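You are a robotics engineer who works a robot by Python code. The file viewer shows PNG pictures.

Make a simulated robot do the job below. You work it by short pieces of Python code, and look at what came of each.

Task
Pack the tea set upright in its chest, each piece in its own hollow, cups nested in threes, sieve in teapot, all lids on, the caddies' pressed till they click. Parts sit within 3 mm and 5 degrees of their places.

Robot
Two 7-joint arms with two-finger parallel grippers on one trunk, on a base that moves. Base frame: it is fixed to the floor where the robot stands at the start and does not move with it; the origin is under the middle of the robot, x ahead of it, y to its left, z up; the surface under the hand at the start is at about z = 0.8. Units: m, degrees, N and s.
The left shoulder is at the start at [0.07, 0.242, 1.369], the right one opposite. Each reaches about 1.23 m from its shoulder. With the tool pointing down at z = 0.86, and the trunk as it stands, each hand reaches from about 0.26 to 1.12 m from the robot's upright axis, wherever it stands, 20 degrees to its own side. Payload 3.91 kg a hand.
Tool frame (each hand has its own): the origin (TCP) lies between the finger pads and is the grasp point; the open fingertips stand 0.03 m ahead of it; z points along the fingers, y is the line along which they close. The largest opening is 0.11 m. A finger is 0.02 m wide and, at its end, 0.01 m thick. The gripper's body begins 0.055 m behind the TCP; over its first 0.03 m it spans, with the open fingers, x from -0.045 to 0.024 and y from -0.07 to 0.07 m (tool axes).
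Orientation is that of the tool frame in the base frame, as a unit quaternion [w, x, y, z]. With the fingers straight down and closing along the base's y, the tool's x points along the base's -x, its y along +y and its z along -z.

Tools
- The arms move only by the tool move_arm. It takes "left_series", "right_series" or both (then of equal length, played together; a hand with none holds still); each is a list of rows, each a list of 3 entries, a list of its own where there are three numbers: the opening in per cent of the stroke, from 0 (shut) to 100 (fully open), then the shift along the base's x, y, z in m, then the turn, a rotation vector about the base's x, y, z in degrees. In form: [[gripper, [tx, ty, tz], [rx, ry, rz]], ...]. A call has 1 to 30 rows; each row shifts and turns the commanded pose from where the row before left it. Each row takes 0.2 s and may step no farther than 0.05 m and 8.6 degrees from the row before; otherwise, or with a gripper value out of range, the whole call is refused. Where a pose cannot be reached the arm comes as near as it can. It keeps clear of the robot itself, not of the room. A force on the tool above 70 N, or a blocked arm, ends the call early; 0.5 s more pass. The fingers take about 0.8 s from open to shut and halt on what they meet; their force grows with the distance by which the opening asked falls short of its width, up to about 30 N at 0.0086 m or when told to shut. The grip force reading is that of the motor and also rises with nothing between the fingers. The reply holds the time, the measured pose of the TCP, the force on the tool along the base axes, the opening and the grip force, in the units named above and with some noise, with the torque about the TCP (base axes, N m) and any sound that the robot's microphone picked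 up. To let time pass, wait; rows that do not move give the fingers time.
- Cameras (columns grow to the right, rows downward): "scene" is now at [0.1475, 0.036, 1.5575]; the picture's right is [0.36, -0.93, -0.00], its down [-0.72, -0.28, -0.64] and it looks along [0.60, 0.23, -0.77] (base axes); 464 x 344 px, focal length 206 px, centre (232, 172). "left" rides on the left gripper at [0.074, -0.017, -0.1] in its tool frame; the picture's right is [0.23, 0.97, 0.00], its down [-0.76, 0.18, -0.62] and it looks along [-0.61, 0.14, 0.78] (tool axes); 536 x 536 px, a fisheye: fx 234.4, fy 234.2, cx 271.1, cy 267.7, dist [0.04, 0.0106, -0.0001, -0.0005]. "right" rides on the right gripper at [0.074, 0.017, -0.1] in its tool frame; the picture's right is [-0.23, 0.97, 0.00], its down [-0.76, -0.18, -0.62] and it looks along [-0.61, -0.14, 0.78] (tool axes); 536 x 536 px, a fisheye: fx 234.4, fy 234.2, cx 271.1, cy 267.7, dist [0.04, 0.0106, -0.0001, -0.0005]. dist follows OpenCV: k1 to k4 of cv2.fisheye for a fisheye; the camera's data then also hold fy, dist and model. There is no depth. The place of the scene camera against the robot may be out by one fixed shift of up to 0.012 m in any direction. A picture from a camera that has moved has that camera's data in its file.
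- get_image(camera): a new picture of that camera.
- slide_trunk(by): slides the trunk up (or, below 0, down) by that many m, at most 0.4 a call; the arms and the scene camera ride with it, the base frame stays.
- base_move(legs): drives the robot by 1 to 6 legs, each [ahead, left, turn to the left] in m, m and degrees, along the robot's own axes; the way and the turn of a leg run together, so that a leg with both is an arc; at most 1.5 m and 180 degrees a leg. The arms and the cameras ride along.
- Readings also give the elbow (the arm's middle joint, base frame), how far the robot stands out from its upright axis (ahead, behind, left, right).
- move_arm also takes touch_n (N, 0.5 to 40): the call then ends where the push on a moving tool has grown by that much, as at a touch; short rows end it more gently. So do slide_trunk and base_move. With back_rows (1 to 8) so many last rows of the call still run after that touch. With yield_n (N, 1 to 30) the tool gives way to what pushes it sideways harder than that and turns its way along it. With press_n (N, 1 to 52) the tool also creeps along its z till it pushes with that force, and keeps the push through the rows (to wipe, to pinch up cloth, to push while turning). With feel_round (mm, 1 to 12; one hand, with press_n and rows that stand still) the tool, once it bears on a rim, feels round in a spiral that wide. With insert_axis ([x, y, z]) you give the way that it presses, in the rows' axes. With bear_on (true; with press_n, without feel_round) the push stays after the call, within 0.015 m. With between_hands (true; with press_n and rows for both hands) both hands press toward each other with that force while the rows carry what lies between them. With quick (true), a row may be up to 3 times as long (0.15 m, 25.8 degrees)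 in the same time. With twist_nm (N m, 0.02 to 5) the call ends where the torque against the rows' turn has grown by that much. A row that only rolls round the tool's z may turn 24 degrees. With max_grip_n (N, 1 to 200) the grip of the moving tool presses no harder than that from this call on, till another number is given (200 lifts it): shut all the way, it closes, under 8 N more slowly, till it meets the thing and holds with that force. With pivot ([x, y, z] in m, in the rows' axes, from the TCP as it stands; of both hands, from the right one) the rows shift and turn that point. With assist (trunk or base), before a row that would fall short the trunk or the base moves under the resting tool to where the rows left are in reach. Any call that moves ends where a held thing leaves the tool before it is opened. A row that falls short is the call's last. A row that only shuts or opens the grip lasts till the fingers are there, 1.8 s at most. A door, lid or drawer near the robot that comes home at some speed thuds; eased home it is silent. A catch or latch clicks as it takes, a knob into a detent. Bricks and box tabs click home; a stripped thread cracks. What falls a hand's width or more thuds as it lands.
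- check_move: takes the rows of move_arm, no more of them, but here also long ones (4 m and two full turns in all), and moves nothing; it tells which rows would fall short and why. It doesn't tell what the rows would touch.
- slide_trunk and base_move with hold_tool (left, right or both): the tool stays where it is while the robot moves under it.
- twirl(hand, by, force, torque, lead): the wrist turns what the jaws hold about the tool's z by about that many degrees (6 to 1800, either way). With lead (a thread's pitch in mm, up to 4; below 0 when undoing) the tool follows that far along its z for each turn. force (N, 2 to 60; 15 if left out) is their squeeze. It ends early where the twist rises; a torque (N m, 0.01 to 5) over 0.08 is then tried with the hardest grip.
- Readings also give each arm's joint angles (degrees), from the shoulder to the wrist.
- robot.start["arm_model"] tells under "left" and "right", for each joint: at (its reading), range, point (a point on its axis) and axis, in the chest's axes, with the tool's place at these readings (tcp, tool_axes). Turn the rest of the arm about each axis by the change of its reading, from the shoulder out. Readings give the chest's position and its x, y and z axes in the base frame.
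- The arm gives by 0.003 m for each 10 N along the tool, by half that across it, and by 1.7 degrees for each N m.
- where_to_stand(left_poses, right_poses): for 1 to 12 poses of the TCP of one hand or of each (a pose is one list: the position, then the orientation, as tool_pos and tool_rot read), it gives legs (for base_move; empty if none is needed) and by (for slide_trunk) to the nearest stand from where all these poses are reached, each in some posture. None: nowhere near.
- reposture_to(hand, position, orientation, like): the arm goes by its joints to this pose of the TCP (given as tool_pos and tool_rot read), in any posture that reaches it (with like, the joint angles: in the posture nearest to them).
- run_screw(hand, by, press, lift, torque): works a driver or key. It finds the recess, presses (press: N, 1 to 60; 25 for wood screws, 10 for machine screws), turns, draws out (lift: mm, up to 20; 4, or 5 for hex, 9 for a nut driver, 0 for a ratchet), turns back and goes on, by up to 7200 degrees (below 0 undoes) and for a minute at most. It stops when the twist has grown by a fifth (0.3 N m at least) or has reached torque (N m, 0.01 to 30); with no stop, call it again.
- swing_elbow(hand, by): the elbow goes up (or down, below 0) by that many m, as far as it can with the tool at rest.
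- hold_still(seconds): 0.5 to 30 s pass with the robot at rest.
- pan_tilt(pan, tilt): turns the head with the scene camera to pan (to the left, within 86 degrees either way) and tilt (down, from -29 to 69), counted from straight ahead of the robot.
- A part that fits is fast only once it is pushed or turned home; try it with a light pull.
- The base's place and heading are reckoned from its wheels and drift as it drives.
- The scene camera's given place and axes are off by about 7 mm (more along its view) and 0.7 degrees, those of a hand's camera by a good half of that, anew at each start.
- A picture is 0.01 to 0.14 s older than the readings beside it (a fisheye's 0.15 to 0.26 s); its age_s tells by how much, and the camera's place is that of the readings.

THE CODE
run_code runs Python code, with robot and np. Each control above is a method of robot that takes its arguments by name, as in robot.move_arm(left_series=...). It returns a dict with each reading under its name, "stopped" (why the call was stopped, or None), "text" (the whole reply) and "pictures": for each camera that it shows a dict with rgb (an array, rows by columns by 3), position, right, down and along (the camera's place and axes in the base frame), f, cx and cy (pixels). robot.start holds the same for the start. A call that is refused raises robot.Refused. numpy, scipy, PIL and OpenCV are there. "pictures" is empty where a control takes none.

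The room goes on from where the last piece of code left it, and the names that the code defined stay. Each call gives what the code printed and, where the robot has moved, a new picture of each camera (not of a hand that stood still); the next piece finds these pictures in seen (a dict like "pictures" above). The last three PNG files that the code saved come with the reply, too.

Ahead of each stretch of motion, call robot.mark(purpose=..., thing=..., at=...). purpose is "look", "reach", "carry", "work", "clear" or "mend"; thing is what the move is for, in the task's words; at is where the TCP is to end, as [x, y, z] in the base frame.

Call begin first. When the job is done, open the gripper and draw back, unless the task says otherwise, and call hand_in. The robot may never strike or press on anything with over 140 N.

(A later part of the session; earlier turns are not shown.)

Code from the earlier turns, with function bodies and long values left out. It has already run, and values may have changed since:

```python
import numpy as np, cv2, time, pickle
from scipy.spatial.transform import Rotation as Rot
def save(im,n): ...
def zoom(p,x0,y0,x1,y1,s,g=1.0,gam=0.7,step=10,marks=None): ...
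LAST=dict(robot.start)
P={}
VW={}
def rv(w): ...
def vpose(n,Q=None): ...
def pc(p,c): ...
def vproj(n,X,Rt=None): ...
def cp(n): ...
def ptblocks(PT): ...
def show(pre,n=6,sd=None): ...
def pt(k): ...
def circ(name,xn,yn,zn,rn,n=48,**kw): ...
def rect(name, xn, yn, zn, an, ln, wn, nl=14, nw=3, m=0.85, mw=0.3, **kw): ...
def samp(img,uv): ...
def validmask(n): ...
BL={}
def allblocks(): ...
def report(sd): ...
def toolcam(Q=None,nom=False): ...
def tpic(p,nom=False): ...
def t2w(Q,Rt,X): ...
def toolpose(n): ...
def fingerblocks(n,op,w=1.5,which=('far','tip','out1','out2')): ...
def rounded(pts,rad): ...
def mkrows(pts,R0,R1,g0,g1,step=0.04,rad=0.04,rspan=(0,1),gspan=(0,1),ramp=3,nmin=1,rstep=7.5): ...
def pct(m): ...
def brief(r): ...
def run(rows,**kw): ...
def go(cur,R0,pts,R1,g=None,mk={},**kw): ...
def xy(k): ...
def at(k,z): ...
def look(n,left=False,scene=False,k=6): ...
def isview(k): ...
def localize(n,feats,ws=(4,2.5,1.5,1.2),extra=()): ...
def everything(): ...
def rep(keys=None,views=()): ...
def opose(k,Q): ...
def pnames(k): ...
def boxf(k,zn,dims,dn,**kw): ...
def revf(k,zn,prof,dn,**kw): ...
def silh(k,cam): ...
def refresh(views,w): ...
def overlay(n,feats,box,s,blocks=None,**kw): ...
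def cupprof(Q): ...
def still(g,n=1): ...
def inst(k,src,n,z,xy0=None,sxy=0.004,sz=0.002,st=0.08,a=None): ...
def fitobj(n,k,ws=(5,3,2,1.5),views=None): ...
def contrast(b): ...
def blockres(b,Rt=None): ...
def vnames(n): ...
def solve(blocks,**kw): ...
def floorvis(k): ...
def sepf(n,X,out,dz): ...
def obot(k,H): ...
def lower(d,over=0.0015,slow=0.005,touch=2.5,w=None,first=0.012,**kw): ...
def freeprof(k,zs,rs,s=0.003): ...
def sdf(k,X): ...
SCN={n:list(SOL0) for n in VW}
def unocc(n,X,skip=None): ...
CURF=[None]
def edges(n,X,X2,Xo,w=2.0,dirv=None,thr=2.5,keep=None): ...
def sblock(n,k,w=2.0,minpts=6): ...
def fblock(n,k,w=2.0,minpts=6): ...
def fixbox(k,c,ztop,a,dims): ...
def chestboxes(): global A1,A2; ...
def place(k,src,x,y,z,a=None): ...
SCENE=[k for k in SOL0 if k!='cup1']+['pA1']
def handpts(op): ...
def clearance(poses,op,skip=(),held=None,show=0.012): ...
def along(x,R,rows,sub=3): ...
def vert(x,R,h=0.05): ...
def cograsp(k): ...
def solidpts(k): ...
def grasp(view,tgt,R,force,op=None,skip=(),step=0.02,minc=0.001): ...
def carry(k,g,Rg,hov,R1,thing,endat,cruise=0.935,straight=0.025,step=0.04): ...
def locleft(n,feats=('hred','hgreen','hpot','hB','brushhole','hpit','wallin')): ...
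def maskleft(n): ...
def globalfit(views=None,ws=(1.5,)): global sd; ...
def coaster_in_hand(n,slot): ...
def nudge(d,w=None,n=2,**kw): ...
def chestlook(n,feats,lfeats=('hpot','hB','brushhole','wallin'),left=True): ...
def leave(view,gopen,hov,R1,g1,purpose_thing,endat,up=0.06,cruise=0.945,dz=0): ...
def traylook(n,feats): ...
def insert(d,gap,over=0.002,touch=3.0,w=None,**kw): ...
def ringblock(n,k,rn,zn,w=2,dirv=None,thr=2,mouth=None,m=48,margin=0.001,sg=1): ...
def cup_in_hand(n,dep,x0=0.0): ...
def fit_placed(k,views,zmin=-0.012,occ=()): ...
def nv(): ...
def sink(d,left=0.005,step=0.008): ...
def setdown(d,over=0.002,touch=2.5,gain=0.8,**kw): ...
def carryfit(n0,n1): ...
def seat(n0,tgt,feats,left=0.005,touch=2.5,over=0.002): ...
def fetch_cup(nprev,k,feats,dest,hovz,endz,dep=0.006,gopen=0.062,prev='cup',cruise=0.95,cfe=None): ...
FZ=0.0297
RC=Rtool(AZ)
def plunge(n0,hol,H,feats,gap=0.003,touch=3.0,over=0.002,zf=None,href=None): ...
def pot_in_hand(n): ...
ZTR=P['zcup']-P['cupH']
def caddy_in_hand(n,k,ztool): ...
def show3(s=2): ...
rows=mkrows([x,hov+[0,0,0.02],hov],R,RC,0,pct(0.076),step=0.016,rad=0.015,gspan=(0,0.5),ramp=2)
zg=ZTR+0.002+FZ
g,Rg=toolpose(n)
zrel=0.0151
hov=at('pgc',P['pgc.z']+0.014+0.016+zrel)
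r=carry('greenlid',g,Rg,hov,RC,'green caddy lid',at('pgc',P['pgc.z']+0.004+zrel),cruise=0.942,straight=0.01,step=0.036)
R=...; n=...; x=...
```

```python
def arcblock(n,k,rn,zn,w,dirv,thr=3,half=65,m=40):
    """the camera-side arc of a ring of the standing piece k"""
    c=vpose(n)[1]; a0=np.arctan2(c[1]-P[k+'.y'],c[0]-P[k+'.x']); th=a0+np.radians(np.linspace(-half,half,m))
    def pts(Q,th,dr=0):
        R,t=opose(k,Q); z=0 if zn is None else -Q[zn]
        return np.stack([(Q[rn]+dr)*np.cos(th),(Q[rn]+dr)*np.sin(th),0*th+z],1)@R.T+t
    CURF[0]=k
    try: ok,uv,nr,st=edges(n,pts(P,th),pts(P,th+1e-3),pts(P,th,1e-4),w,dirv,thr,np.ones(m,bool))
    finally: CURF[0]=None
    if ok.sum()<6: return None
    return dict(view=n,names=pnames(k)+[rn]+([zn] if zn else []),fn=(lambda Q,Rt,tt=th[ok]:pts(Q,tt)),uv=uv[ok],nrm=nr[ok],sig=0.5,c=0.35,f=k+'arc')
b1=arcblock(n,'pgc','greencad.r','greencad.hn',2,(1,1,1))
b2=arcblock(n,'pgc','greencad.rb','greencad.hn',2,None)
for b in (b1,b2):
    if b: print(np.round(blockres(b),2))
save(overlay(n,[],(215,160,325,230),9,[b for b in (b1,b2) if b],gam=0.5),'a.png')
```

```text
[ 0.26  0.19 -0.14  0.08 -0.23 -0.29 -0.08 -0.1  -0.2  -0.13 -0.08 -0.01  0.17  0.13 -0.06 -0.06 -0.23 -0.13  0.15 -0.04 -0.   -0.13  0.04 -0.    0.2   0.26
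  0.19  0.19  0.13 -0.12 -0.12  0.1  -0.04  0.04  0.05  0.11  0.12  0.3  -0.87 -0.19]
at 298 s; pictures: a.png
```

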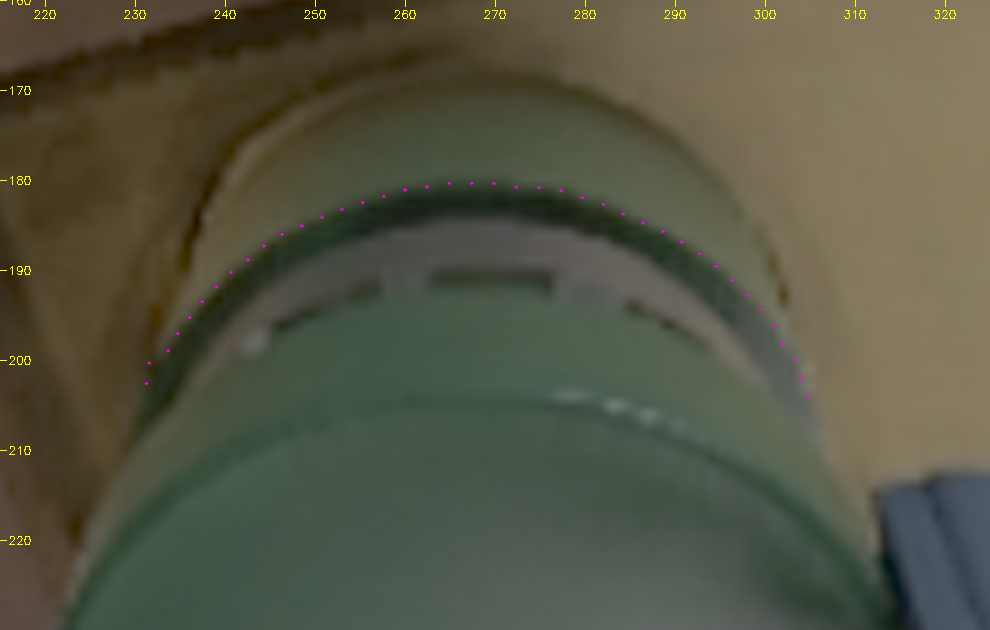

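```python
CFG=['hred','hredF','brushhole','foamedge','wallin']
x0,R0=toolpose(n); Rh,t=opose('h',P); rel=np.array([0.0008,0.0001,0.0151]); t=x0+R0@rel
tgt=at('pgc',P['pgc.z']+0.016); d=tgt-t; print('to go',d*1000, 'tool tilt',np.degrees(Rot.from_matrix(RC@R0.T).as_rotvec()))
r=sink(d,0.003,step=0.005)
n=nv(); chestlook(n,CFG,lfeats=('brushhole','wallin','foamedge'),left=True)
x,R=toolpose(n); print('rest',(tgt-(x+R@rel))*1000, 'tool tilt',np.degrees(Rot.from_matrix(RC@R.T).as_rotvec()))
inst('h','greenlid',n,x[2]-zrel,sxy=0.002,sz=0.001,st=0.01); B=fitobj(n,'h',(3,2,1.5),views=[n,'L'+n]); print('by fit',(tgt-opose('h',P)[1])*1000)
b2=arcblock(n,'pgc','greencad.rb','greencad.hn',2,None); print(np.round(blockres(b2),2))
save(overlay(n,['h'],(200,160,340,300),7,B+[b2],gam=0.5),'a.png')
save(overlay('L'+n,['h','pgc'],(170,85,250,165),10,B),'b.png')
```

```text
to go [  0.3769   0.3796 -13.3762] tool tilt [ 0.4287 -0.0034 -0.0111]
t 298.6 stop None pos [0.6485, 0.4104, 0.9046] F [-0.1, 0.3, 0.7] T [0.0, -0.04, -0.01] open 0.0572 gf 14.4 q [52.5, 19.7, -72.9, 78.8, 54.9, -85.8, -21.0] elb [0.6294, -0.0899, 1.1576] trunk [-0.912, 0.028]
n 119 med 0.112 rms<1.5 0.297 frac>1 0.025
R66 [-0.29  0.61  0.7 ] [ 0.    0.03 -0.07] 
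[('hred', 52, 0.1), ('hredF', 16, 0.15), ('brushhole', 19, 0.08), ('foamedge', 20, 0.07), ('wallin', 12, 0.68)]
n 101 med 0.075 rms<1.5 0.164 frac>1 0.0
LR66 [-0.62  0.3  -0.39] [0.09 0.02 0.04] 
[('brushhole', 19, 0.22), ('wallin', 37, 0.08), ('foamedge', 45, 0.05)]
rest [-0.1639 -0.0885 -3.4322] tool tilt [ 0.3266 -0.0493  0.0554]
n 50 med 0.215 rms<1.5 0.409 frac>1 0.04
h top [0.6478 0.4107 0.89  ] tilt [-0.1115 -0.0907] in tool [ 0.5537  0.23   15.3263] sd {'h.x': 0.18, 'h.y': 0.17, 'h.z': 0.34, 'h.a': 30.0, 'h.rx': 8.9, 'h.ry': 8.74}
by fit [ 0.051  -0.2646 -3.205 ]
[-0.19 -0.26 -0.35 -0.36 -0.13 -0.37 -0.35 -0.25 -0.19 -0.16 -0.29 -0.29 -0.41 -0.47 -0.2  -0.3   0.02 -0.26 -0.17 -0.03 -0.   -0.09 -0.19 -0.04 -0.19 -0.11
 -0.24 -0.25 -0.24 -0.19 -0.14 -0.23 -0.24 -0.19 -0.17 -0.21  0.01  0.04 -0.11  1.55]
at 299 s; pictures: scene, right, a.png, b.png
```

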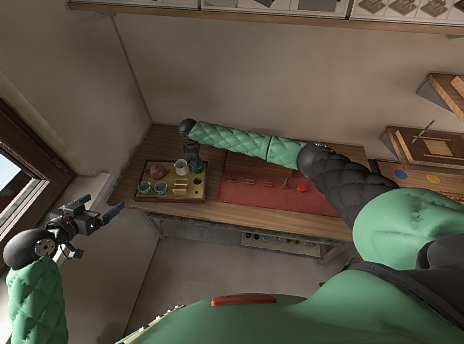

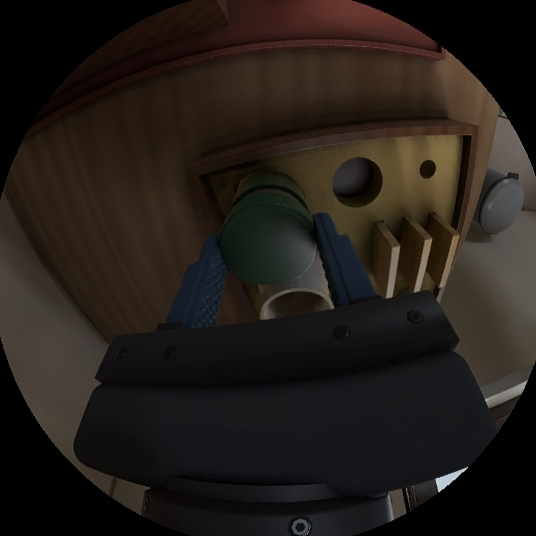

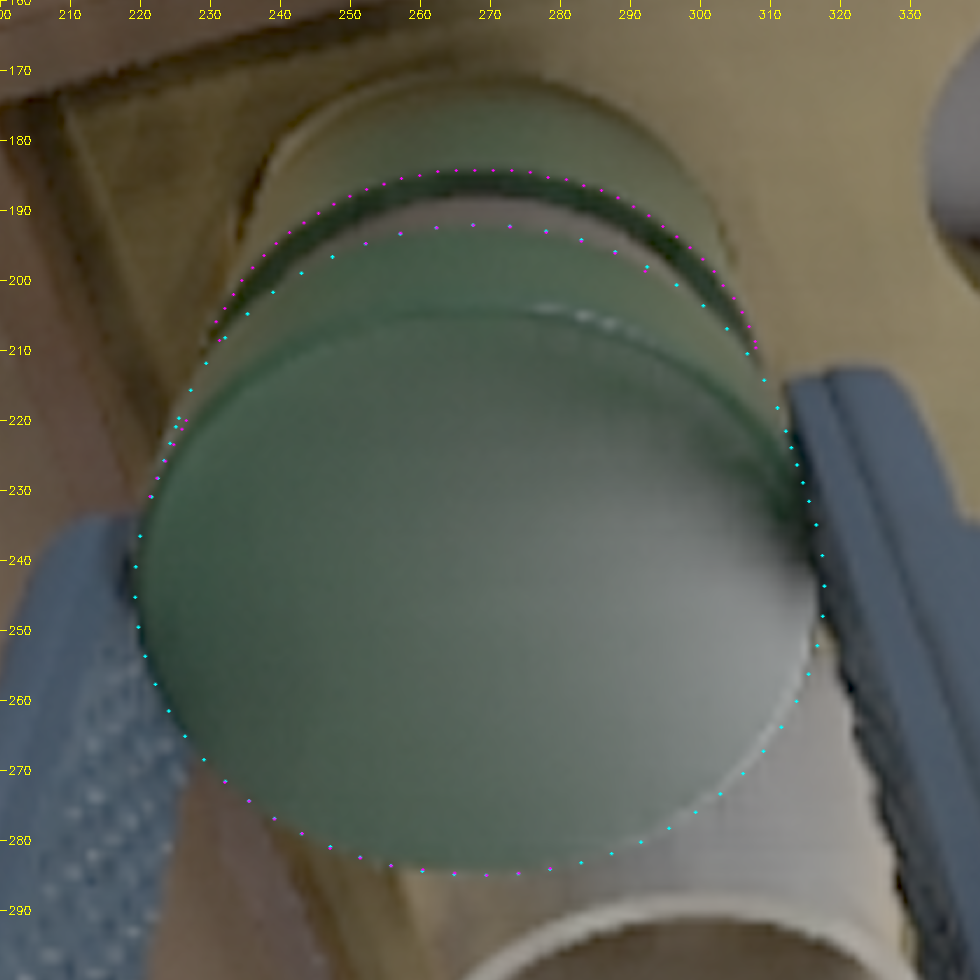

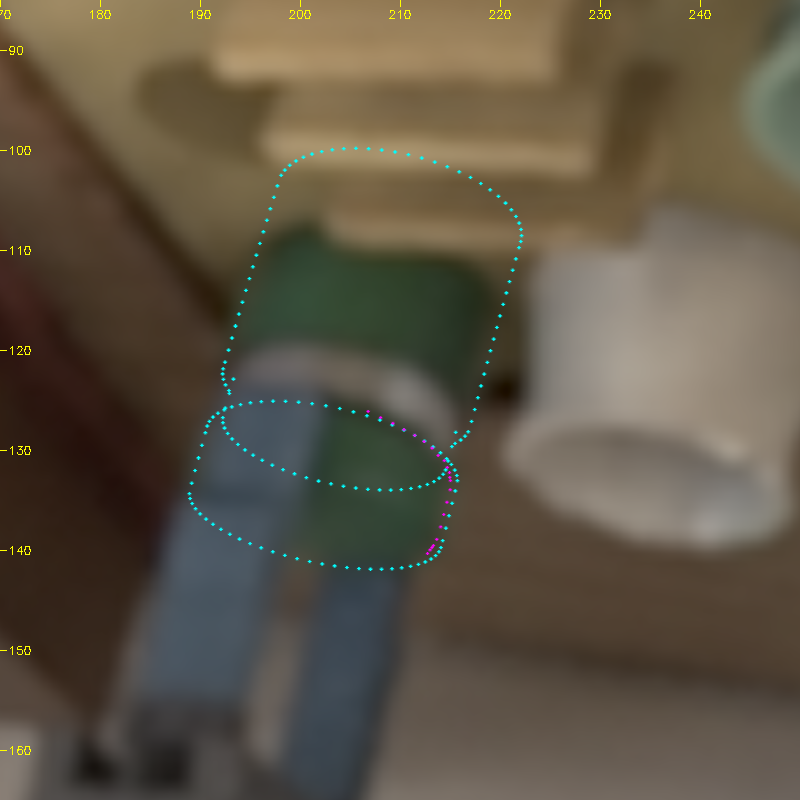

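```python
robot.mark(purpose='work',thing='green caddy lid',at=at('pgc',0.8756+0.0151).tolist())
z0=LAST['right_tool_pos'][2]
rows=[[0,[0,0,-0.002],[0,0,0]] for i in range(8)]
r=run(rows,touch_n=4)
n=nv(); chestlook(n,CFG,lfeats=('brushhole','wallin','foamedge'),left=True)
x,R=toolpose(n); print('lid top by tool',x+R@rel,LAST['right_mean force'],LAST['right_torque'])
inst('h','greenlid',n,x[2]-zrel,sxy=0.002,sz=0.002,st=0.02); B=fitobj(n,'h',(3,2,1.5),views=[n,'L'+n])
save(overlay(n,['h'],(200,160,340,300),7,B,gam=0.5),'a.png')
save(overlay('L'+n,[],(170,85,250,165),10,B),'b.png')
```

```text
t 300.6 stop stopped in row 5 (right hand): the force on the tool changed by as much as was asked; the commanded pose now lies on the row's line, as far along as the tool got pos [0.6478, 0.411, 0.9004] F [0.1, 0.3, -0.4] T [-0.03, 0.02, 0.04] open 0.0572 gf 14.3 q [52.2, 19.6, -72.9, 78.4, 54.7, -85.5, -21.3] elb [0.625, -0.0894, 1.1544] trunk [-0.913, 0.027]
   >> stopped in row 5 (right hand): the force on the tool changed by as much as was asked; the commanded pose now lies on the row's line, as far along as the tool got
n 118 med 0.111 rms<1.5 0.305 frac>1 0.025
R67 [-1.06 -0.33  0.4 ] [-0.03  0.02 -0.06] 
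[('hred', 52, 0.1), ('hredF', 16, 0.07), ('brushhole', 19, 0.09), ('foamedge', 17, 0.08), ('wallin', 14, 0.66)]
n 101 med 0.079 rms<1.5 0.175 frac>1 0.0
LR67 [-0.64  0.3  -0.47] [0.09 0.02 0.03] 
[('brushhole', 19, 0.18), ('wallin', 37, 0.08), ('foamedge', 45, 0.08)]
lid top by tool [0.6485 0.4106 0.8853] [-0.25, -0.22, 0.03] [0.03, 0.06, 0.0]
n 42 med 0.19 rms<1.5 0.457 frac>1 0.095
h top [0.6481 0.4098 0.8864] tilt [-0.2982  0.0646] in tool [ 1.4206  0.8044 14.0156] sd {'h.x': 0.22, 'h.y': 0.32, 'h.z': 0.42, 'h.a': 30.0, 'h.rx': 17.73, 'h.ry': 13.94}
at 301 s; pictures: scene, right, a.png, b.png
```

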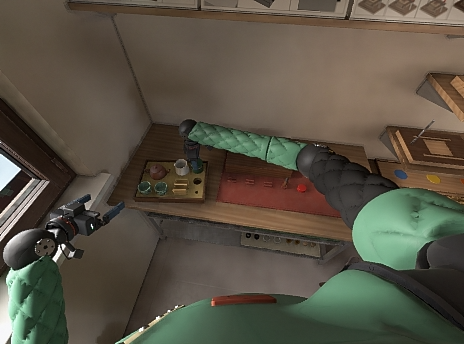

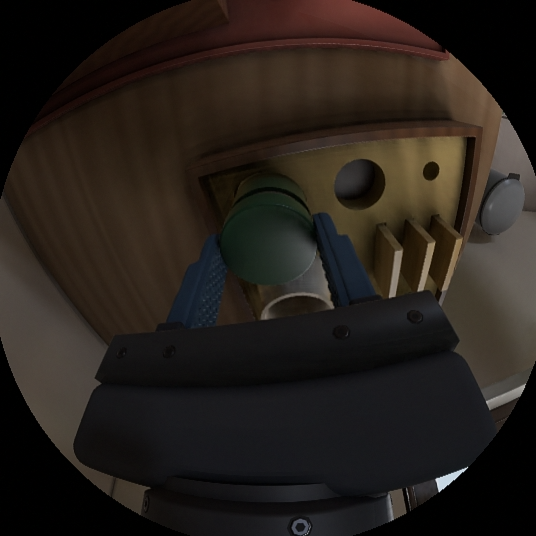

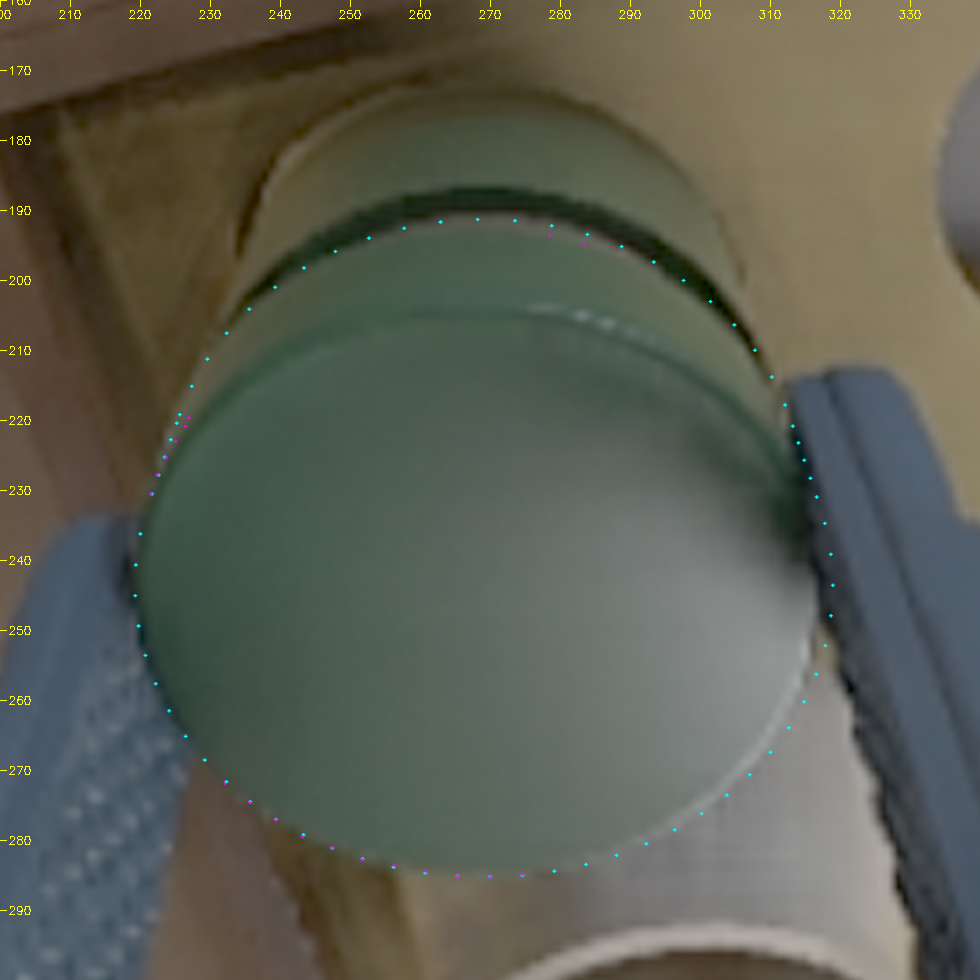

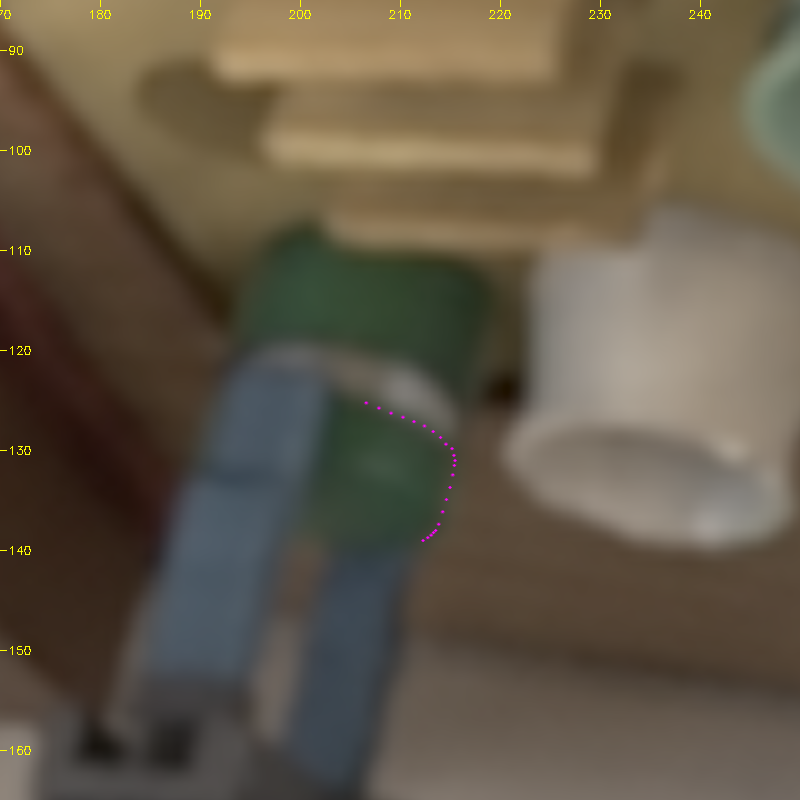

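```python
r=run(still(0,2),press_n=26,feel_round=2,max_grip_n=25)
n=nv(); chestlook(n,CFG,lfeats=('brushhole','wallin','foamedge'),left=True)
x,R=toolpose(n); print('lid top by tool',x+R@rel,LAST['right_mean force'],LAST['right_torque'])
save(overlay(n,[],(200,160,340,300),7,None,gam=0.5),'a.png')
save(overlay('L'+n,[],(170,85,250,165),10,None),'b.png')
```

```text
t 314.8 stop stopped in row 2 (right hand): it sank and bears again, or is held from two sides; the commanded pose is now the measured one pos [0.6493, 0.4111, 0.8899] F [-1.9, -2.4, 3.8] T [-0.07, 0.08, 0.05] open 0.0569 gf 23.7 q [51.2, 19.2, -72.0, 77.6, 53.7, -85.5, -21.7] elb [0.6184, -0.0885, 1.1458] trunk [-0.913, 0.027]
   >> right_mean force: [-0.57, 0.23, 8.09]
   >> the right tool went since the first touch: [0.0005, -0.0016, -0.0096]
   >> stopped in row 2 (right hand): it sank and bears again, or is held from two sides; the commanded pose is now the measured one
n 117 med 0.111 rms<1.5 0.318 frac>1 0.034
R68 [ 0.61 -0.11 -0.04] [-0.05 -0.03 -0.12] 
[('hred', 52, 0.1), ('hredF', 16, 0.11), ('brushhole', 19, 0.05), ('foamedge', 16, 0.11), ('wallin', 14, 0.77)]
n 101 med 0.083 rms<1.5 0.185 frac>1 0.0
LR68 [-0.65  0.18 -0.37] [0.09 0.02 0.02] 
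[('brushhole', 19, 0.15), ('wallin', 37, 0.07), ('foamedge', 45, 0.09)]
lid top by tool [0.6489 0.4093 0.875 ] [0.37, 0.07, 2.61] [-0.02, 0.06, 0.04]
at 315 s; pictures: scene, right, a.png, b.png
```

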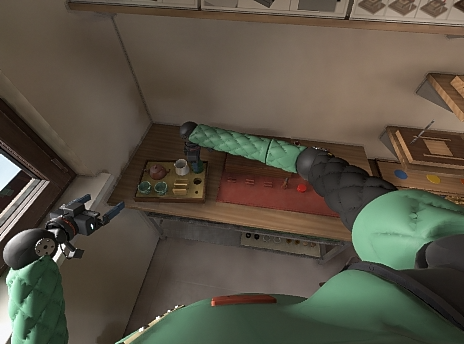

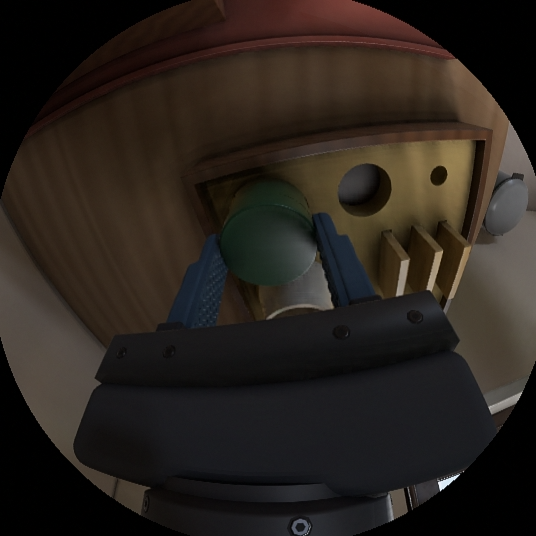

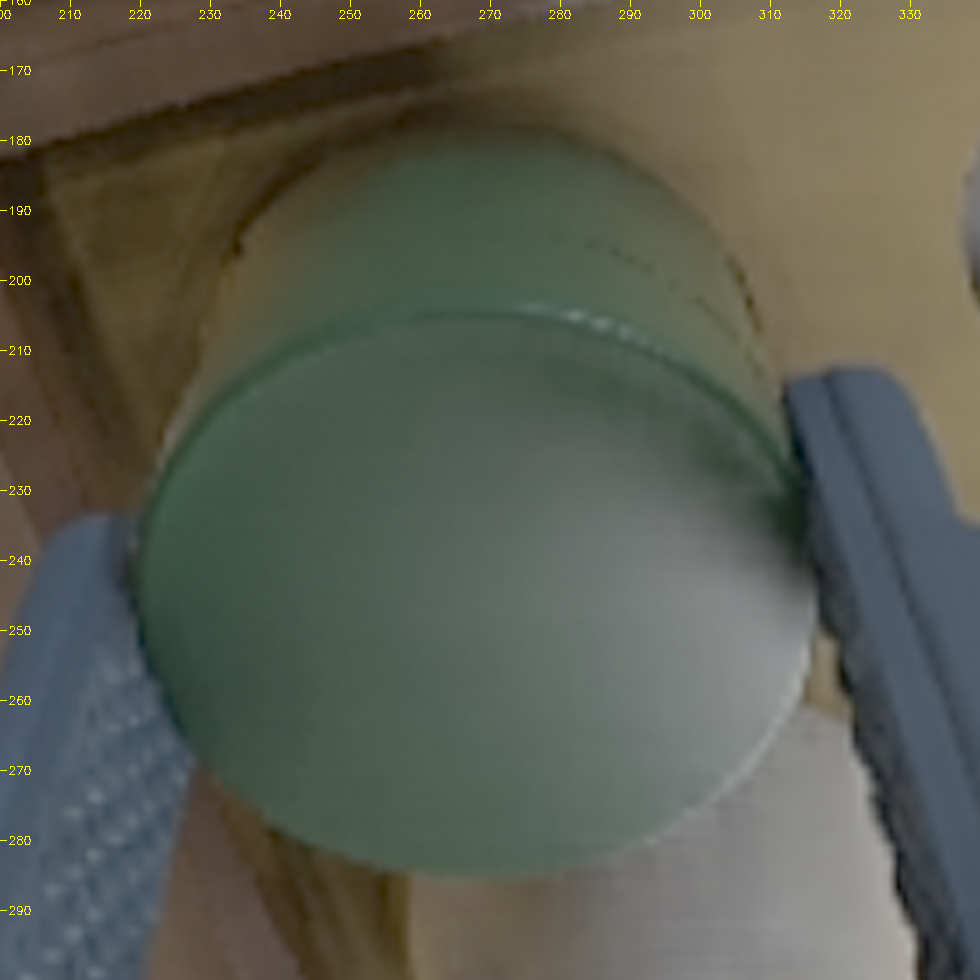

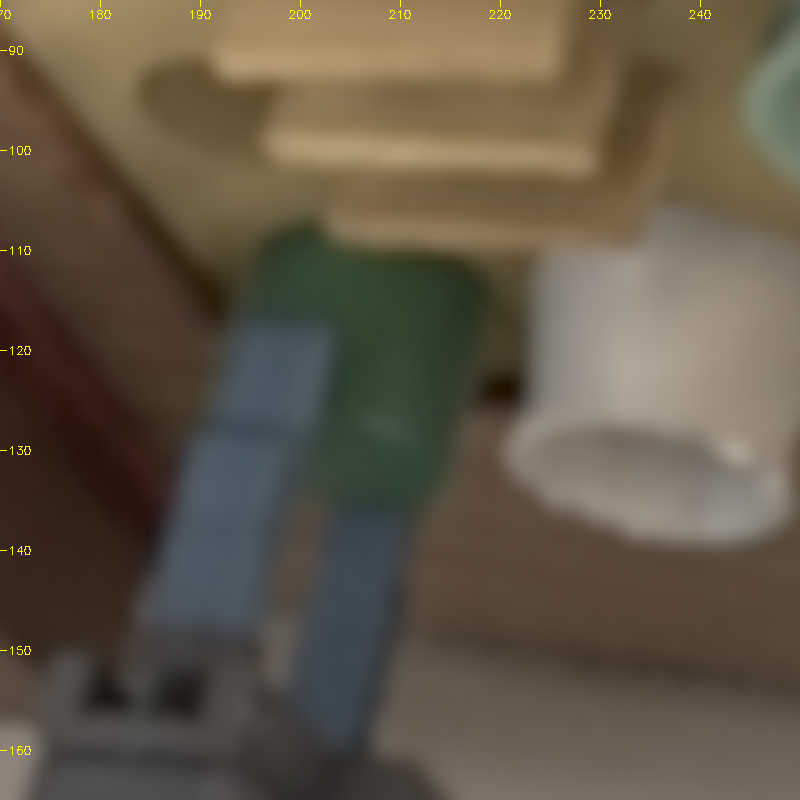

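```python
print(r['text']); print([k for k in r.keys()])
print(LAST['text'])
```

```text
time_s: 314.8
left_tool_pos: [0.236, 0.4854, 1.0953]
left_tool_rot: [0.496, -0.083, 0.863, 0.047]
left_wrist_force: [0.4, -0.4, 0.3]
left_mean force: [0.03, 0.0, 0.03]
left_torque: [0.0, 0.01, 0.02]
left_opening: 0.1098
left_grip_force: 0.0
left_joint angles: [-20.3, 11.8, 14.7, 140.6, 42.8, -66.5, -23.7]
left_elbow: [-0.2788, 0.1751, 0.9618]
right_tool_pos: [0.6493, 0.4111, 0.8899]
right_tool_rot: [0.004, 0.831, -0.556, 0.002]
right_wrist_force: [-1.9, -2.4, 3.8]
right_mean force: [-0.57, 0.23, 8.09]
right_torque: [-0.07, 0.08, 0.05]
right_opening: 0.0569
right_grip_force: 23.7
right_joint angles: [51.2, 19.2, -72.0, 77.6, 53.7, -85.5, -21.7]
right_elbow: [0.6184, -0.0885, 1.1458]
right joints allow a turn about the tool's z of: [230.0, -160.0]
the right tool went since the first touch: [0.0005, -0.0016, -0.0096]
trunk travel left (down, up): [-0.913, 0.027]
robot x, y, heading: [-0.0026, -0.067, 36.6]
stands out: [0.867, 0.27, 0.441, 0.48]
chest position: [0.0073, -0.0612, 1.4671]
chest axes: [[0.8026, 0.5965, -0.0067], [-0.5965, 0.8026, -0.0009], [0.0048, 0.0047, 1.0]]
head pan, tilt: [-12.9, 52.1]
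stops so far: 1
stopped in row 2 (right hand): it sank and bears again, or is held from two sides; the commanded pose is now the measured one
['stopped', 'text', 'time_s', 'left_tool_pos', 'left_tool_rot', 'left_wrist_force', 'left_mean force', 'left_torque', 'left_opening', 'left_grip_force', 'left_joint angles', 'left_elbow', 'right_tool_pos', 'right_tool_rot', 'right_wrist_force', 'right_mean force', 'right_torque', 'right_opening', 'right_grip_force', 'right_joint angles', 'right_elbow', "right joints allow a turn about the tool's z of", 'the right tool went since the first touch', 'trunk travel left (down, up)', 'robot x, y, heading', 'stands out', 'chest position', 'chest axes', 'head pan, tilt', 'stops so far', 'stopped in row 2 (right hand)', 'pictures']
time_s: 315.3
left_tool_pos: [0.2355, 0.4848, 1.0963]
left_tool_rot: [0.496, -0.083, 0.863, 0.047]
left_wrist_force: [-0.3, 0.5, 0.1]
left_mean force: [-0.72, -0.12, 0.06]
left_torque: [-0.02, 0.01, 0.02]
left_opening: 0.1098
left_grip_force: 0.0
left_joint angles: [-20.4, 11.7, 14.7, 140.7, 42.8, -66.4, -23.8]
left_elbow: [-0.2778, 0.1769, 0.9601]
right_tool_pos: [0.6488, 0.4107, 0.89]
right_tool_rot: [0.001, 0.83, -0.558, 0.003]
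right_wrist_force: [-0.3, -0.2, 2.4]
right_mean force: [0.37, 0.07, 2.61]
right_torque: [-0.02, 0.06, 0.04]
right_opening: 0.0569
right_grip_force: 23.0
right_joint angles: [51.1, 19.3, -72.0, 77.7, 53.4, -85.2, -21.5]
right_elbow: [0.6212, -0.0881, 1.148]
trunk travel left (down, up): [-0.913, 0.027]
robot x, y, heading: [-0.0026, -0.067, 36.6]
stands out: [0.865, 0.27, 0.441, 0.481]
chest position: [0.0066, -0.0615, 1.4675]
chest axes: [[0.8026, 0.5965, -0.0062], [-0.5965, 0.8026, -0.001], [0.0044, 0.0045, 1.0]]
head pan, tilt: [-12.9, 52.1]
stops so far: 1
at 315 s; pictures: none, as the robot has not moved
```

```python
r=run([[0,[0,0,-0.002],[0,0,0]] for i in range(7)]+still(0,1),touch_n=36,max_grip_n=200)
print([l for l in r['text'].split('\n') if 'sound' in l or 'click' in l or 'heard' in l])
```

```text
t 317.0 stop None pos [0.6489, 0.4112, 0.8894] F [-1.8, -4.5, 33.3] T [-0.25, 0.26, 0.03] open 0.0568 gf 29.8 q [51.1, 18.8, -71.9, 76.6, 53.6, -85.2, -22.2] elb [0.6151, -0.0862, 1.1473] trunk [-0.913, 0.027]
[]
at 317 s; pictures: scene
```

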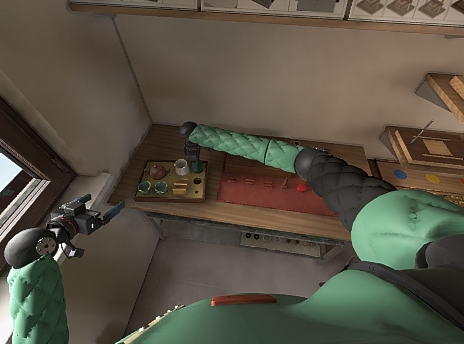

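```python
n0=n
rows=[[0,[0,0,z],[0,0,0]] for z in (0.004,0.005,0.004,0.003,0.002,0.0015)]
r=run(rows)
n=nv(); chestlook(n,CFG,lfeats=('brushhole','wallin','foamedge'),left=True)
x,R=toolpose(n); print('lid top by tool',x+R@rel,LAST['right_mean force'],LAST['right_torque'])
save(overlay(n,[],(200,160,340,300),7,None,gam=0.5),'a.png')
save(np.hstack([overlay('L'+n0,[],(180,95,240,155),9,None),overlay('L'+n,[],(180,95,240,155),9,None)]),'b.png')
```

```text
t 318.5 stop None pos [0.6494, 0.4092, 0.8943] F [-0.9, 0.6, 0.2] T [-0.02, 0.04, 0.0] open 0.0568 gf 30.0 q [51.2, 19.3, -71.7, 78.1, 53.4, -85.8, -21.4] elb [0.6238, -0.0907, 1.1473] trunk [-0.913, 0.027]
n 114 med 0.085 rms<1.5 0.304 frac>1 0.026
R69 [ 1.08 -0.06 -1.19] [-0.04 -0.08 -0.09] 
[('hred', 52, 0.08), ('hredF', 15, 0.13), ('brushhole', 19, 0.07), ('foamedge', 16, 0.07), ('wallin', 12, 0.76)]
n 102 med 0.073 rms<1.5 0.165 frac>1 0.0
LR69 [-0.35  0.44 -0.  ] [ 0.14 -0.03  0.  ] 
[('brushhole', 19, 0.14), ('wallin', 38, 0.07), ('foamedge', 45, 0.07)]
lid top by tool [0.6488 0.4093 0.8794] [0.34, -0.11, 0.17] [0.0, 0.01, 0.0]
at 319 s; pictures: scene, right, a.png, b.png
```

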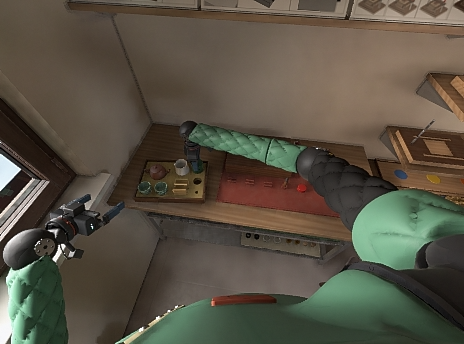

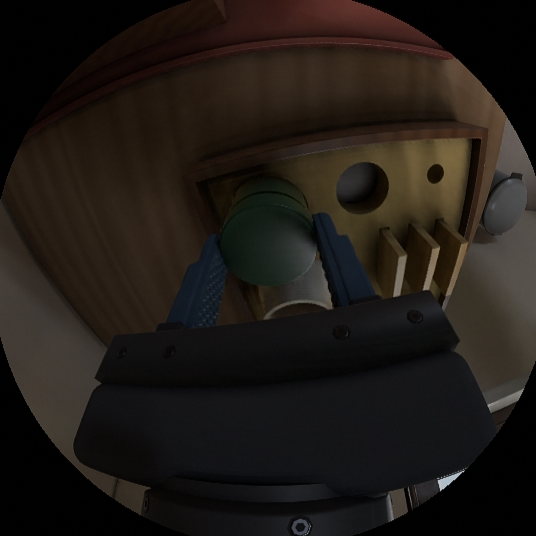

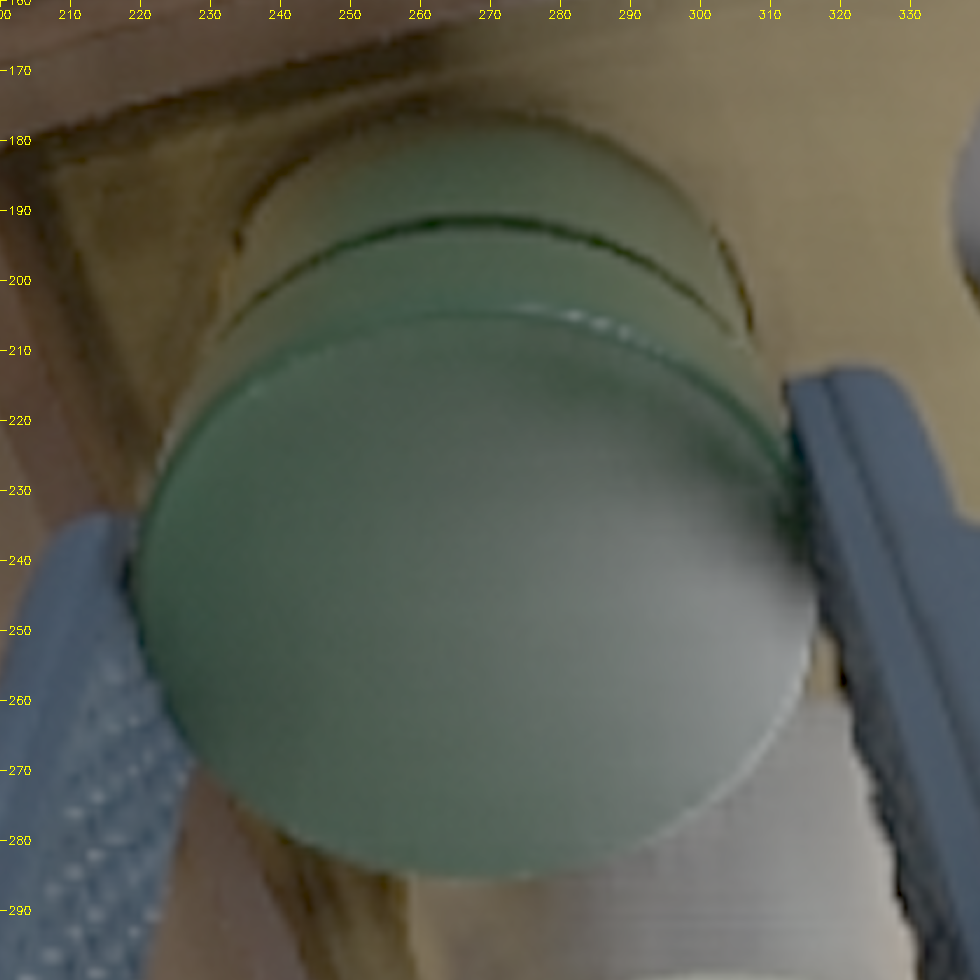

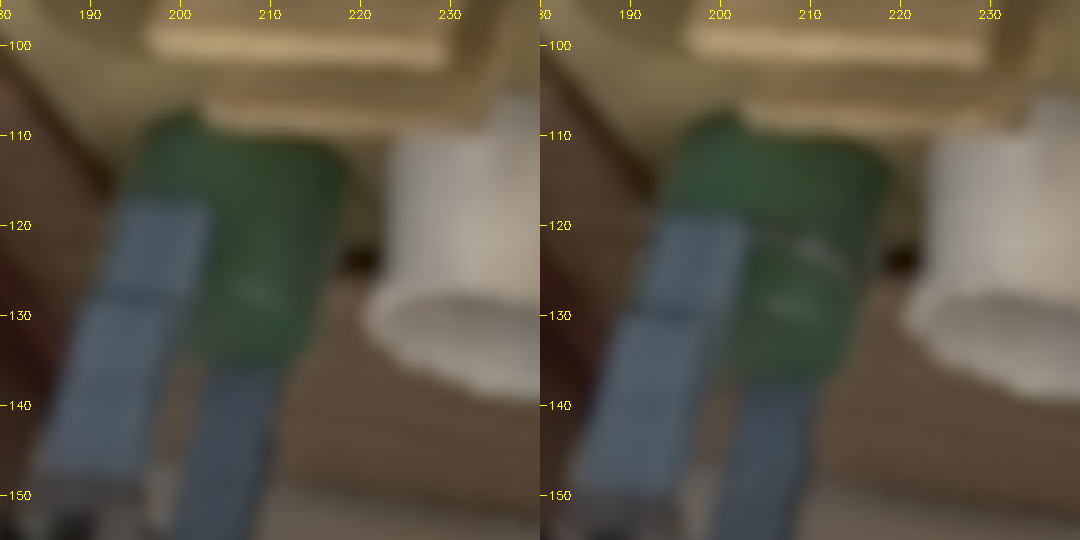

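```python
robot.mark(purpose='mend',thing='green caddy lid',at=at('pgc',0.8756+0.0151).tolist())
r=run([[0,[0,0,z],[0,0,0]] for z in (0.004,0.008,0.009,0.005)],max_grip_n=22)
n=nv(); chestlook(n,CFG,lfeats=('brushhole','wallin','foamedge'),left=True)
x,R=toolpose(n); print('lid top by tool',x+R@rel,LAST['right_mean force'],'tool tilt',np.degrees(Rot.from_matrix(RC@R.T).as_rotvec()))
def fitcad(n,k,src,half=70):
    for w in (3,2,1.5):
        B=[b for b in (arcblock(n,k,src+'.rb',src+'.hn',w,None,half=half),) if b]
        solve(B,free=lambda q:q in(k+'.x',k+'.y'),verbose=(w==1.5))
    print(k,xy(k)); return B
B=fitcad(n,'pgc','greencad')
print('off hollow',(xy('pgc')-xy('hgreen'))*1000)
save(overlay(n,['pgc'],(200,150,340,290),7,B,gam=0.5),'a.png')
```

```text
t 320.3 stop None pos [0.6497, 0.4095, 0.92] F [0.5, -0.3, -0.3] T [-0.01, 0.04, 0.01] open 0.057 gf 18.4 q [52.0, 19.9, -71.0, 80.3, 54.1, -87.9, -20.6] elb [0.6247, -0.0932, 1.1595] trunk [-0.913, 0.027]
n 118 med 0.093 rms<1.5 0.312 frac>1 0.025
R70 [ 0.35  1.18 -0.27] [ 0.01  0.   -0.1 ] 
[('hred', 50, 0.08), ('hredF', 16, 0.21), ('brushhole', 19, 0.06), ('foamedge', 19, 0.11), ('wallin', 14, 0.73)]
n 102 med 0.081 rms<1.5 0.172 frac>1 0.0
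LR70 [-0.35  0.42 -0.04] [ 0.13 -0.03  0.  ] 
[('brushhole', 19, 0.11), ('wallin', 38, 0.09), ('foamedge', 45, 0.06)]
lid top by tool [0.6482 0.4088 0.9053] [-0.35, -0.11, -0.09] tool tilt [0.5167 0.2108 0.4762]
n 40 med 0.086 rms<1.5 0.317 frac>1 0.025
pgc [0.6487 0.4097]
off hollow [ 0.1487 -0.7465]
at 321 s; pictures: scene, right, a.png
```

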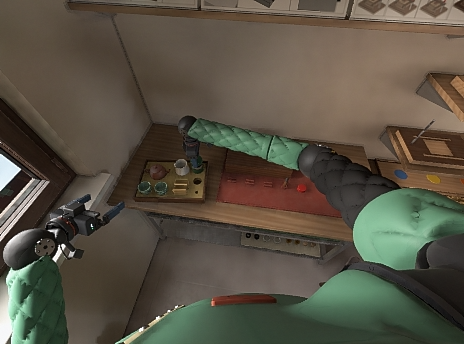

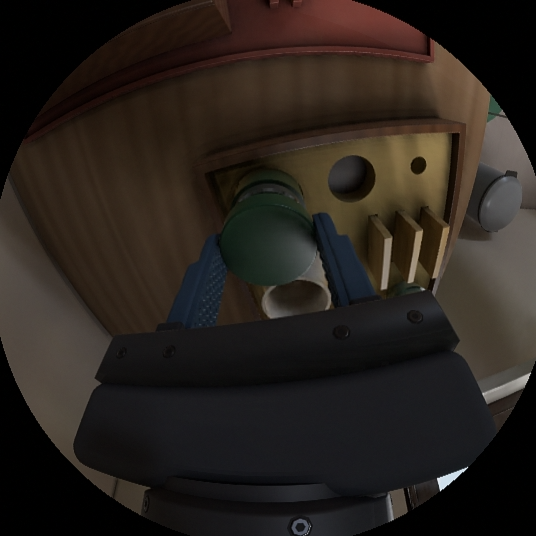

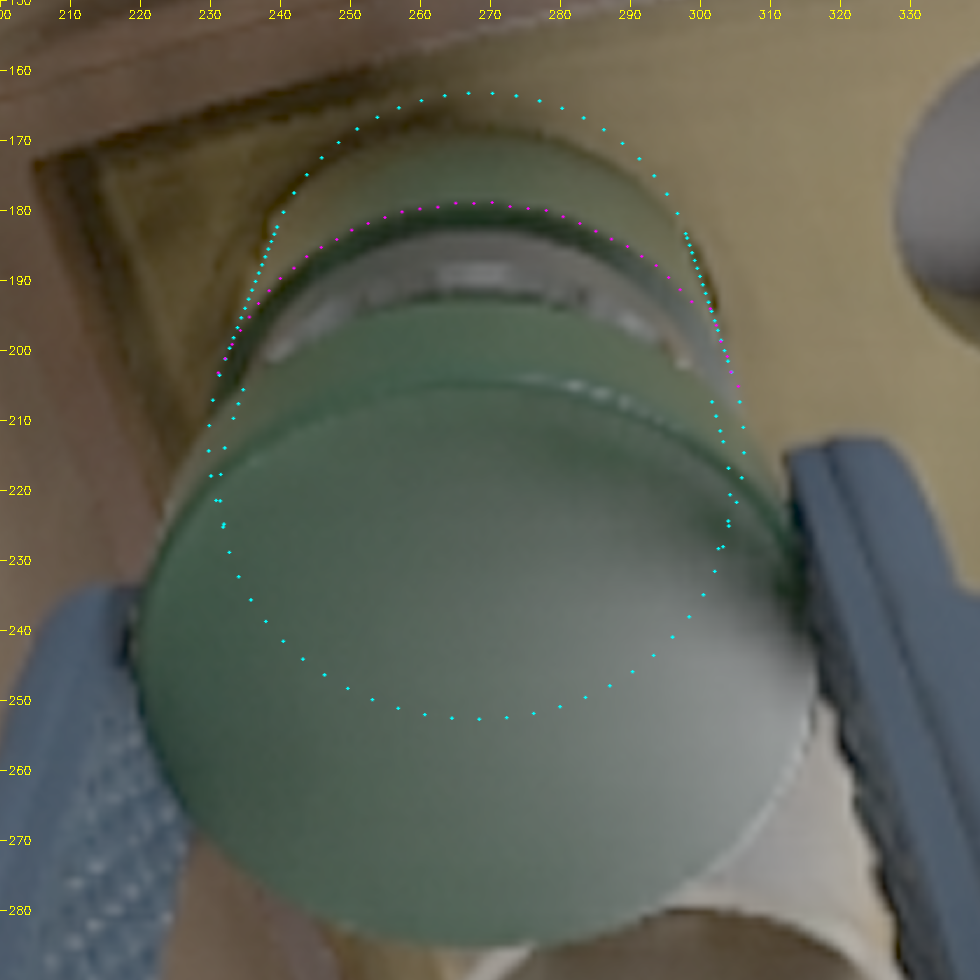

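```python
ax=toolpose('R63')[1].T@np.array([0,0,1.])
def lidstate(n,k,H=0.016,bias=(0,0)):
    x,R=toolpose(n); a=R@ax; top=x+R@rel; b=top-a*H; w=np.cross(a,[0,0,1.])
    d=np.r_[xy(k)+np.array(bias),P[k+'.z']]-b
    print('lid edge to neck top mm',d*1000,'turn to level',np.degrees(w)); return d,w,b-x
for v in ['R66','R67','R68','R69']: lidstate(v,'pgc')
d,w,lev=lidstate(n,'pgc',bias=(0.00005,-0.0002))
d=d-np.cross(w,lev)
h=-d[2]-0.002; v=np.array([.2,.32,.3,.18]); fl=[.6,.4,0,0]
rows=[[0,[float(d[0]*a),float(d[1]*a),float(-h*b)],(np.degrees(w)*a).tolist()] for a,b in zip(fl,v)]
r=run(rows)
n=nv(); chestlook(n,CFG,left=False)
d,w,lev=lidstate(n,'pgc',bias=(0.00005,-0.0002))
b2=arcblock(n,'pgc','greencad.rb','greencad.hn',2,None); print(np.round(blockres(b2),2))
```

```text
lid edge to neck top mm [ 0.7648 -0.6274 -3.4337] turn to level [ 0.7432 -0.2864  0.    ]
lid edge to neck top mm [ 0.3474 -0.7006  1.4984] turn to level [ 0.8645 -0.3968  0.    ]
lid edge to neck top mm [-0.1718  0.6258 11.7334] turn to level [ 0.7881 -0.0098  0.    ]
lid edge to neck top mm [-0.0621  0.6657  7.3799] turn to level [ 0.8756 -0.0711  0.    ]
lid edge to neck top mm [  0.5459   0.9605 -18.5629] turn to level [ 0.9324 -0.0314  0.    ]
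t 322.0 stop None pos [0.6496, 0.4102, 0.9034] F [-0.5, 0.3, 0.2] T [0.03, -0.02, 0.01] open 0.057 gf 18.2 q [51.2, 19.7, -71.1, 79.2, 53.4, -85.9, -21.2] elb [0.6232, -0.0942, 1.1493] trunk [-0.913, 0.027]
n 121 med 0.114 rms<1.5 0.321 frac>1 0.033
R71 [-0.28 -0.42 -0.04] [-0.04 -0.02 -0.1 ] 
[('hred', 52, 0.1), ('hredF', 16, 0.13), ('brushhole', 19, 0.11), ('foamedge', 19, 0.07), ('wallin', 15, 0.69)]
lid edge to neck top mm [ 0.0643 -0.674  -2.086 ] turn to level [ 0.0858 -0.0493  0.    ]
[ 0.22  0.43  0.24  0.27  0.42  0.15  0.19  0.27  0.38  0.38  0.38  0.28  0.35  0.38  0.24  0.42  0.38  0.57  0.27  0.3   0.41  0.33  0.23  0.58  0.24  0.24
  0.06  0.1   0.07  0.15  0.02  0.15  0.02 -0.05 -0.1  -0.14  0.03  0.19 -0.78 -0.12]
at 323 s; pictures: scene, right
```

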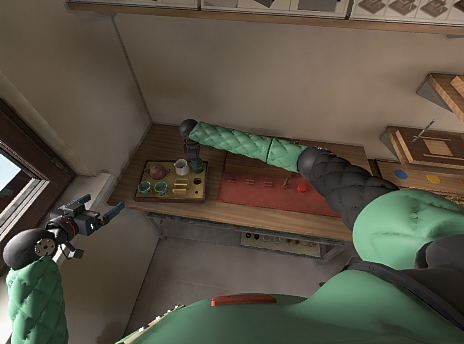

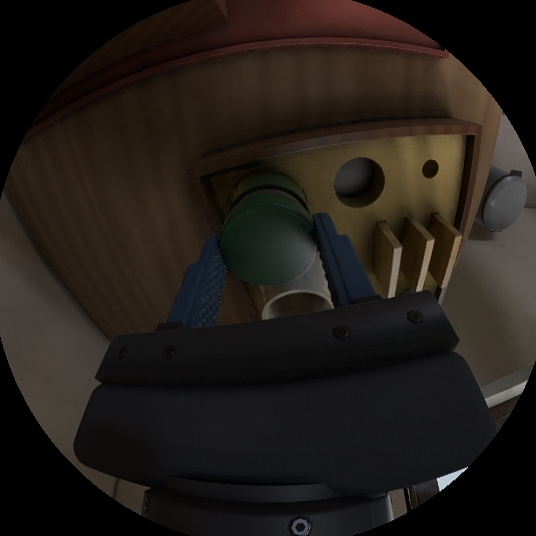

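```python
rows=[[0,[0.0001,-0.001,-0.0003],[0,0,0]],[0,[0,0,-0.0007],[0,0,0]]]+[[0,[0,0,-0.0018],[0,0,0]] for i in range(8)]
r=run(rows,touch_n=4)
n=nv(); chestlook(n,CFG,left=False)
d,w,lev=lidstate(n,'pgc'); print(LAST['right_mean force'])
```

```text
t 325.2 stop stopped in row 10 (right hand): the force on the tool changed by as much as was asked; the commanded pose now lies on the row's line, as far along as the tool got pos [0.6493, 0.4102, 0.8912] F [-0.1, -0.4, 0.0] T [0.0, 0.02, -0.01] open 0.057 gf 18.4 q [50.6, 19.4, -71.3, 78.2, 52.9, -85.0, -21.6] elb [0.619, -0.0911, 1.1464] trunk [-0.913, 0.027]
   >> stopped in row 10 (right hand): the force on the tool changed by as much as was asked; the commanded pose now lies on the row's line, as far along as the tool got
n 118 med 0.086 rms<1.5 0.319 frac>1 0.017
R72 [-1.42 -0.59 -1.4 ] [-0.05 -0.01 -0.01] 
[('hred', 52, 0.06), ('hredF', 16, 0.19), ('brushhole', 20, 0.09), ('foamedge', 16, 0.06), ('wallin', 14, 0.74)]
lid edge to neck top mm [ 0.0753  0.6102 10.4265] turn to level [ 0.0522 -0.0833  0.    ]
[0.13, -0.14, -0.15]
at 326 s; pictures: scene, right
```

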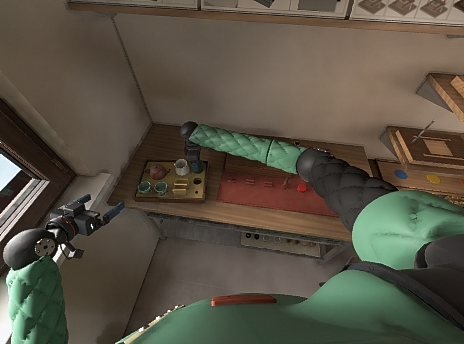

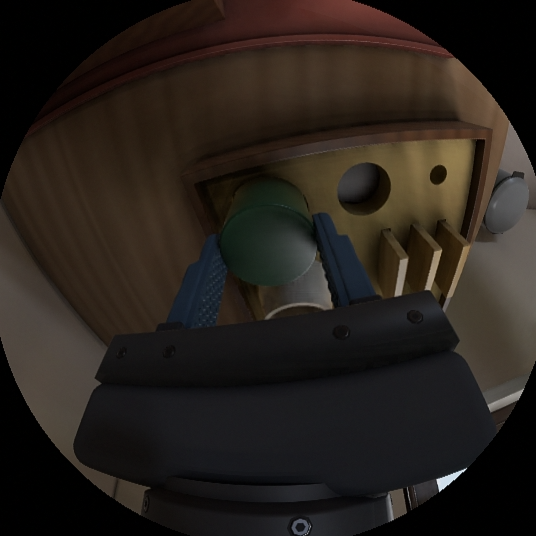

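```python
def heard(r):
    known=('time_s','left_','right_','trunk travel','robot x','stands out','chest ','head pan','stops so far','right joints allow','stopped in','the right tool went')
    return [l for l in r['text'].split('\n') if not l.startswith(known)]
robot.mark(purpose='work',thing='green caddy lid',at=at('pgc',0.8756+0.0151).tolist())
deep=0
for zs in ([.002,.003,.003,.002],[.002,.003],[.003,.003]):
    r=run([[0,[0,0,-z],[0,0,0]] for z in zs]+still(0,1),max_grip_n=200); deep+=sum(zs)
    if heard(r) or r['stopped']: break
print(deep,heard(r))
```

```text
t 327.0 stop None pos [0.6478, 0.4101, 0.8909] F [-1.7, -1.9, 18.9] T [-0.18, 0.18, 0.02] open 0.0566 gf 29.8 q [50.5, 19.2, -71.1, 77.5, 53.1, -84.8, -22.2] elb [0.6174, -0.0913, 1.1446] trunk [-0.913, 0.027]
t 327.7 stop None pos [0.6478, 0.4103, 0.8907] F [-0.2, -4.2, 28.8] T [-0.27, 0.26, -0.01] open 0.0566 gf 29.9 q [50.6, 19.0, -71.2, 77.1, 53.0, -84.8, -22.3] elb [0.618, -0.0903, 1.1452] trunk [-0.913, 0.027]
t 328.4 stop None pos [0.6502, 0.4104, 0.8894] F [-2.0, -7.2, 41.5] T [-0.42, 0.25, 0.01] open 0.0566 gf 29.0 q [50.6, 18.8, -71.1, 76.6, 53.1, -84.8, -22.6] elb [0.6172, -0.0864, 1.1452] trunk [-0.913, 0.027]
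0.020999999999999998 []
at 328 s; pictures: scene
```

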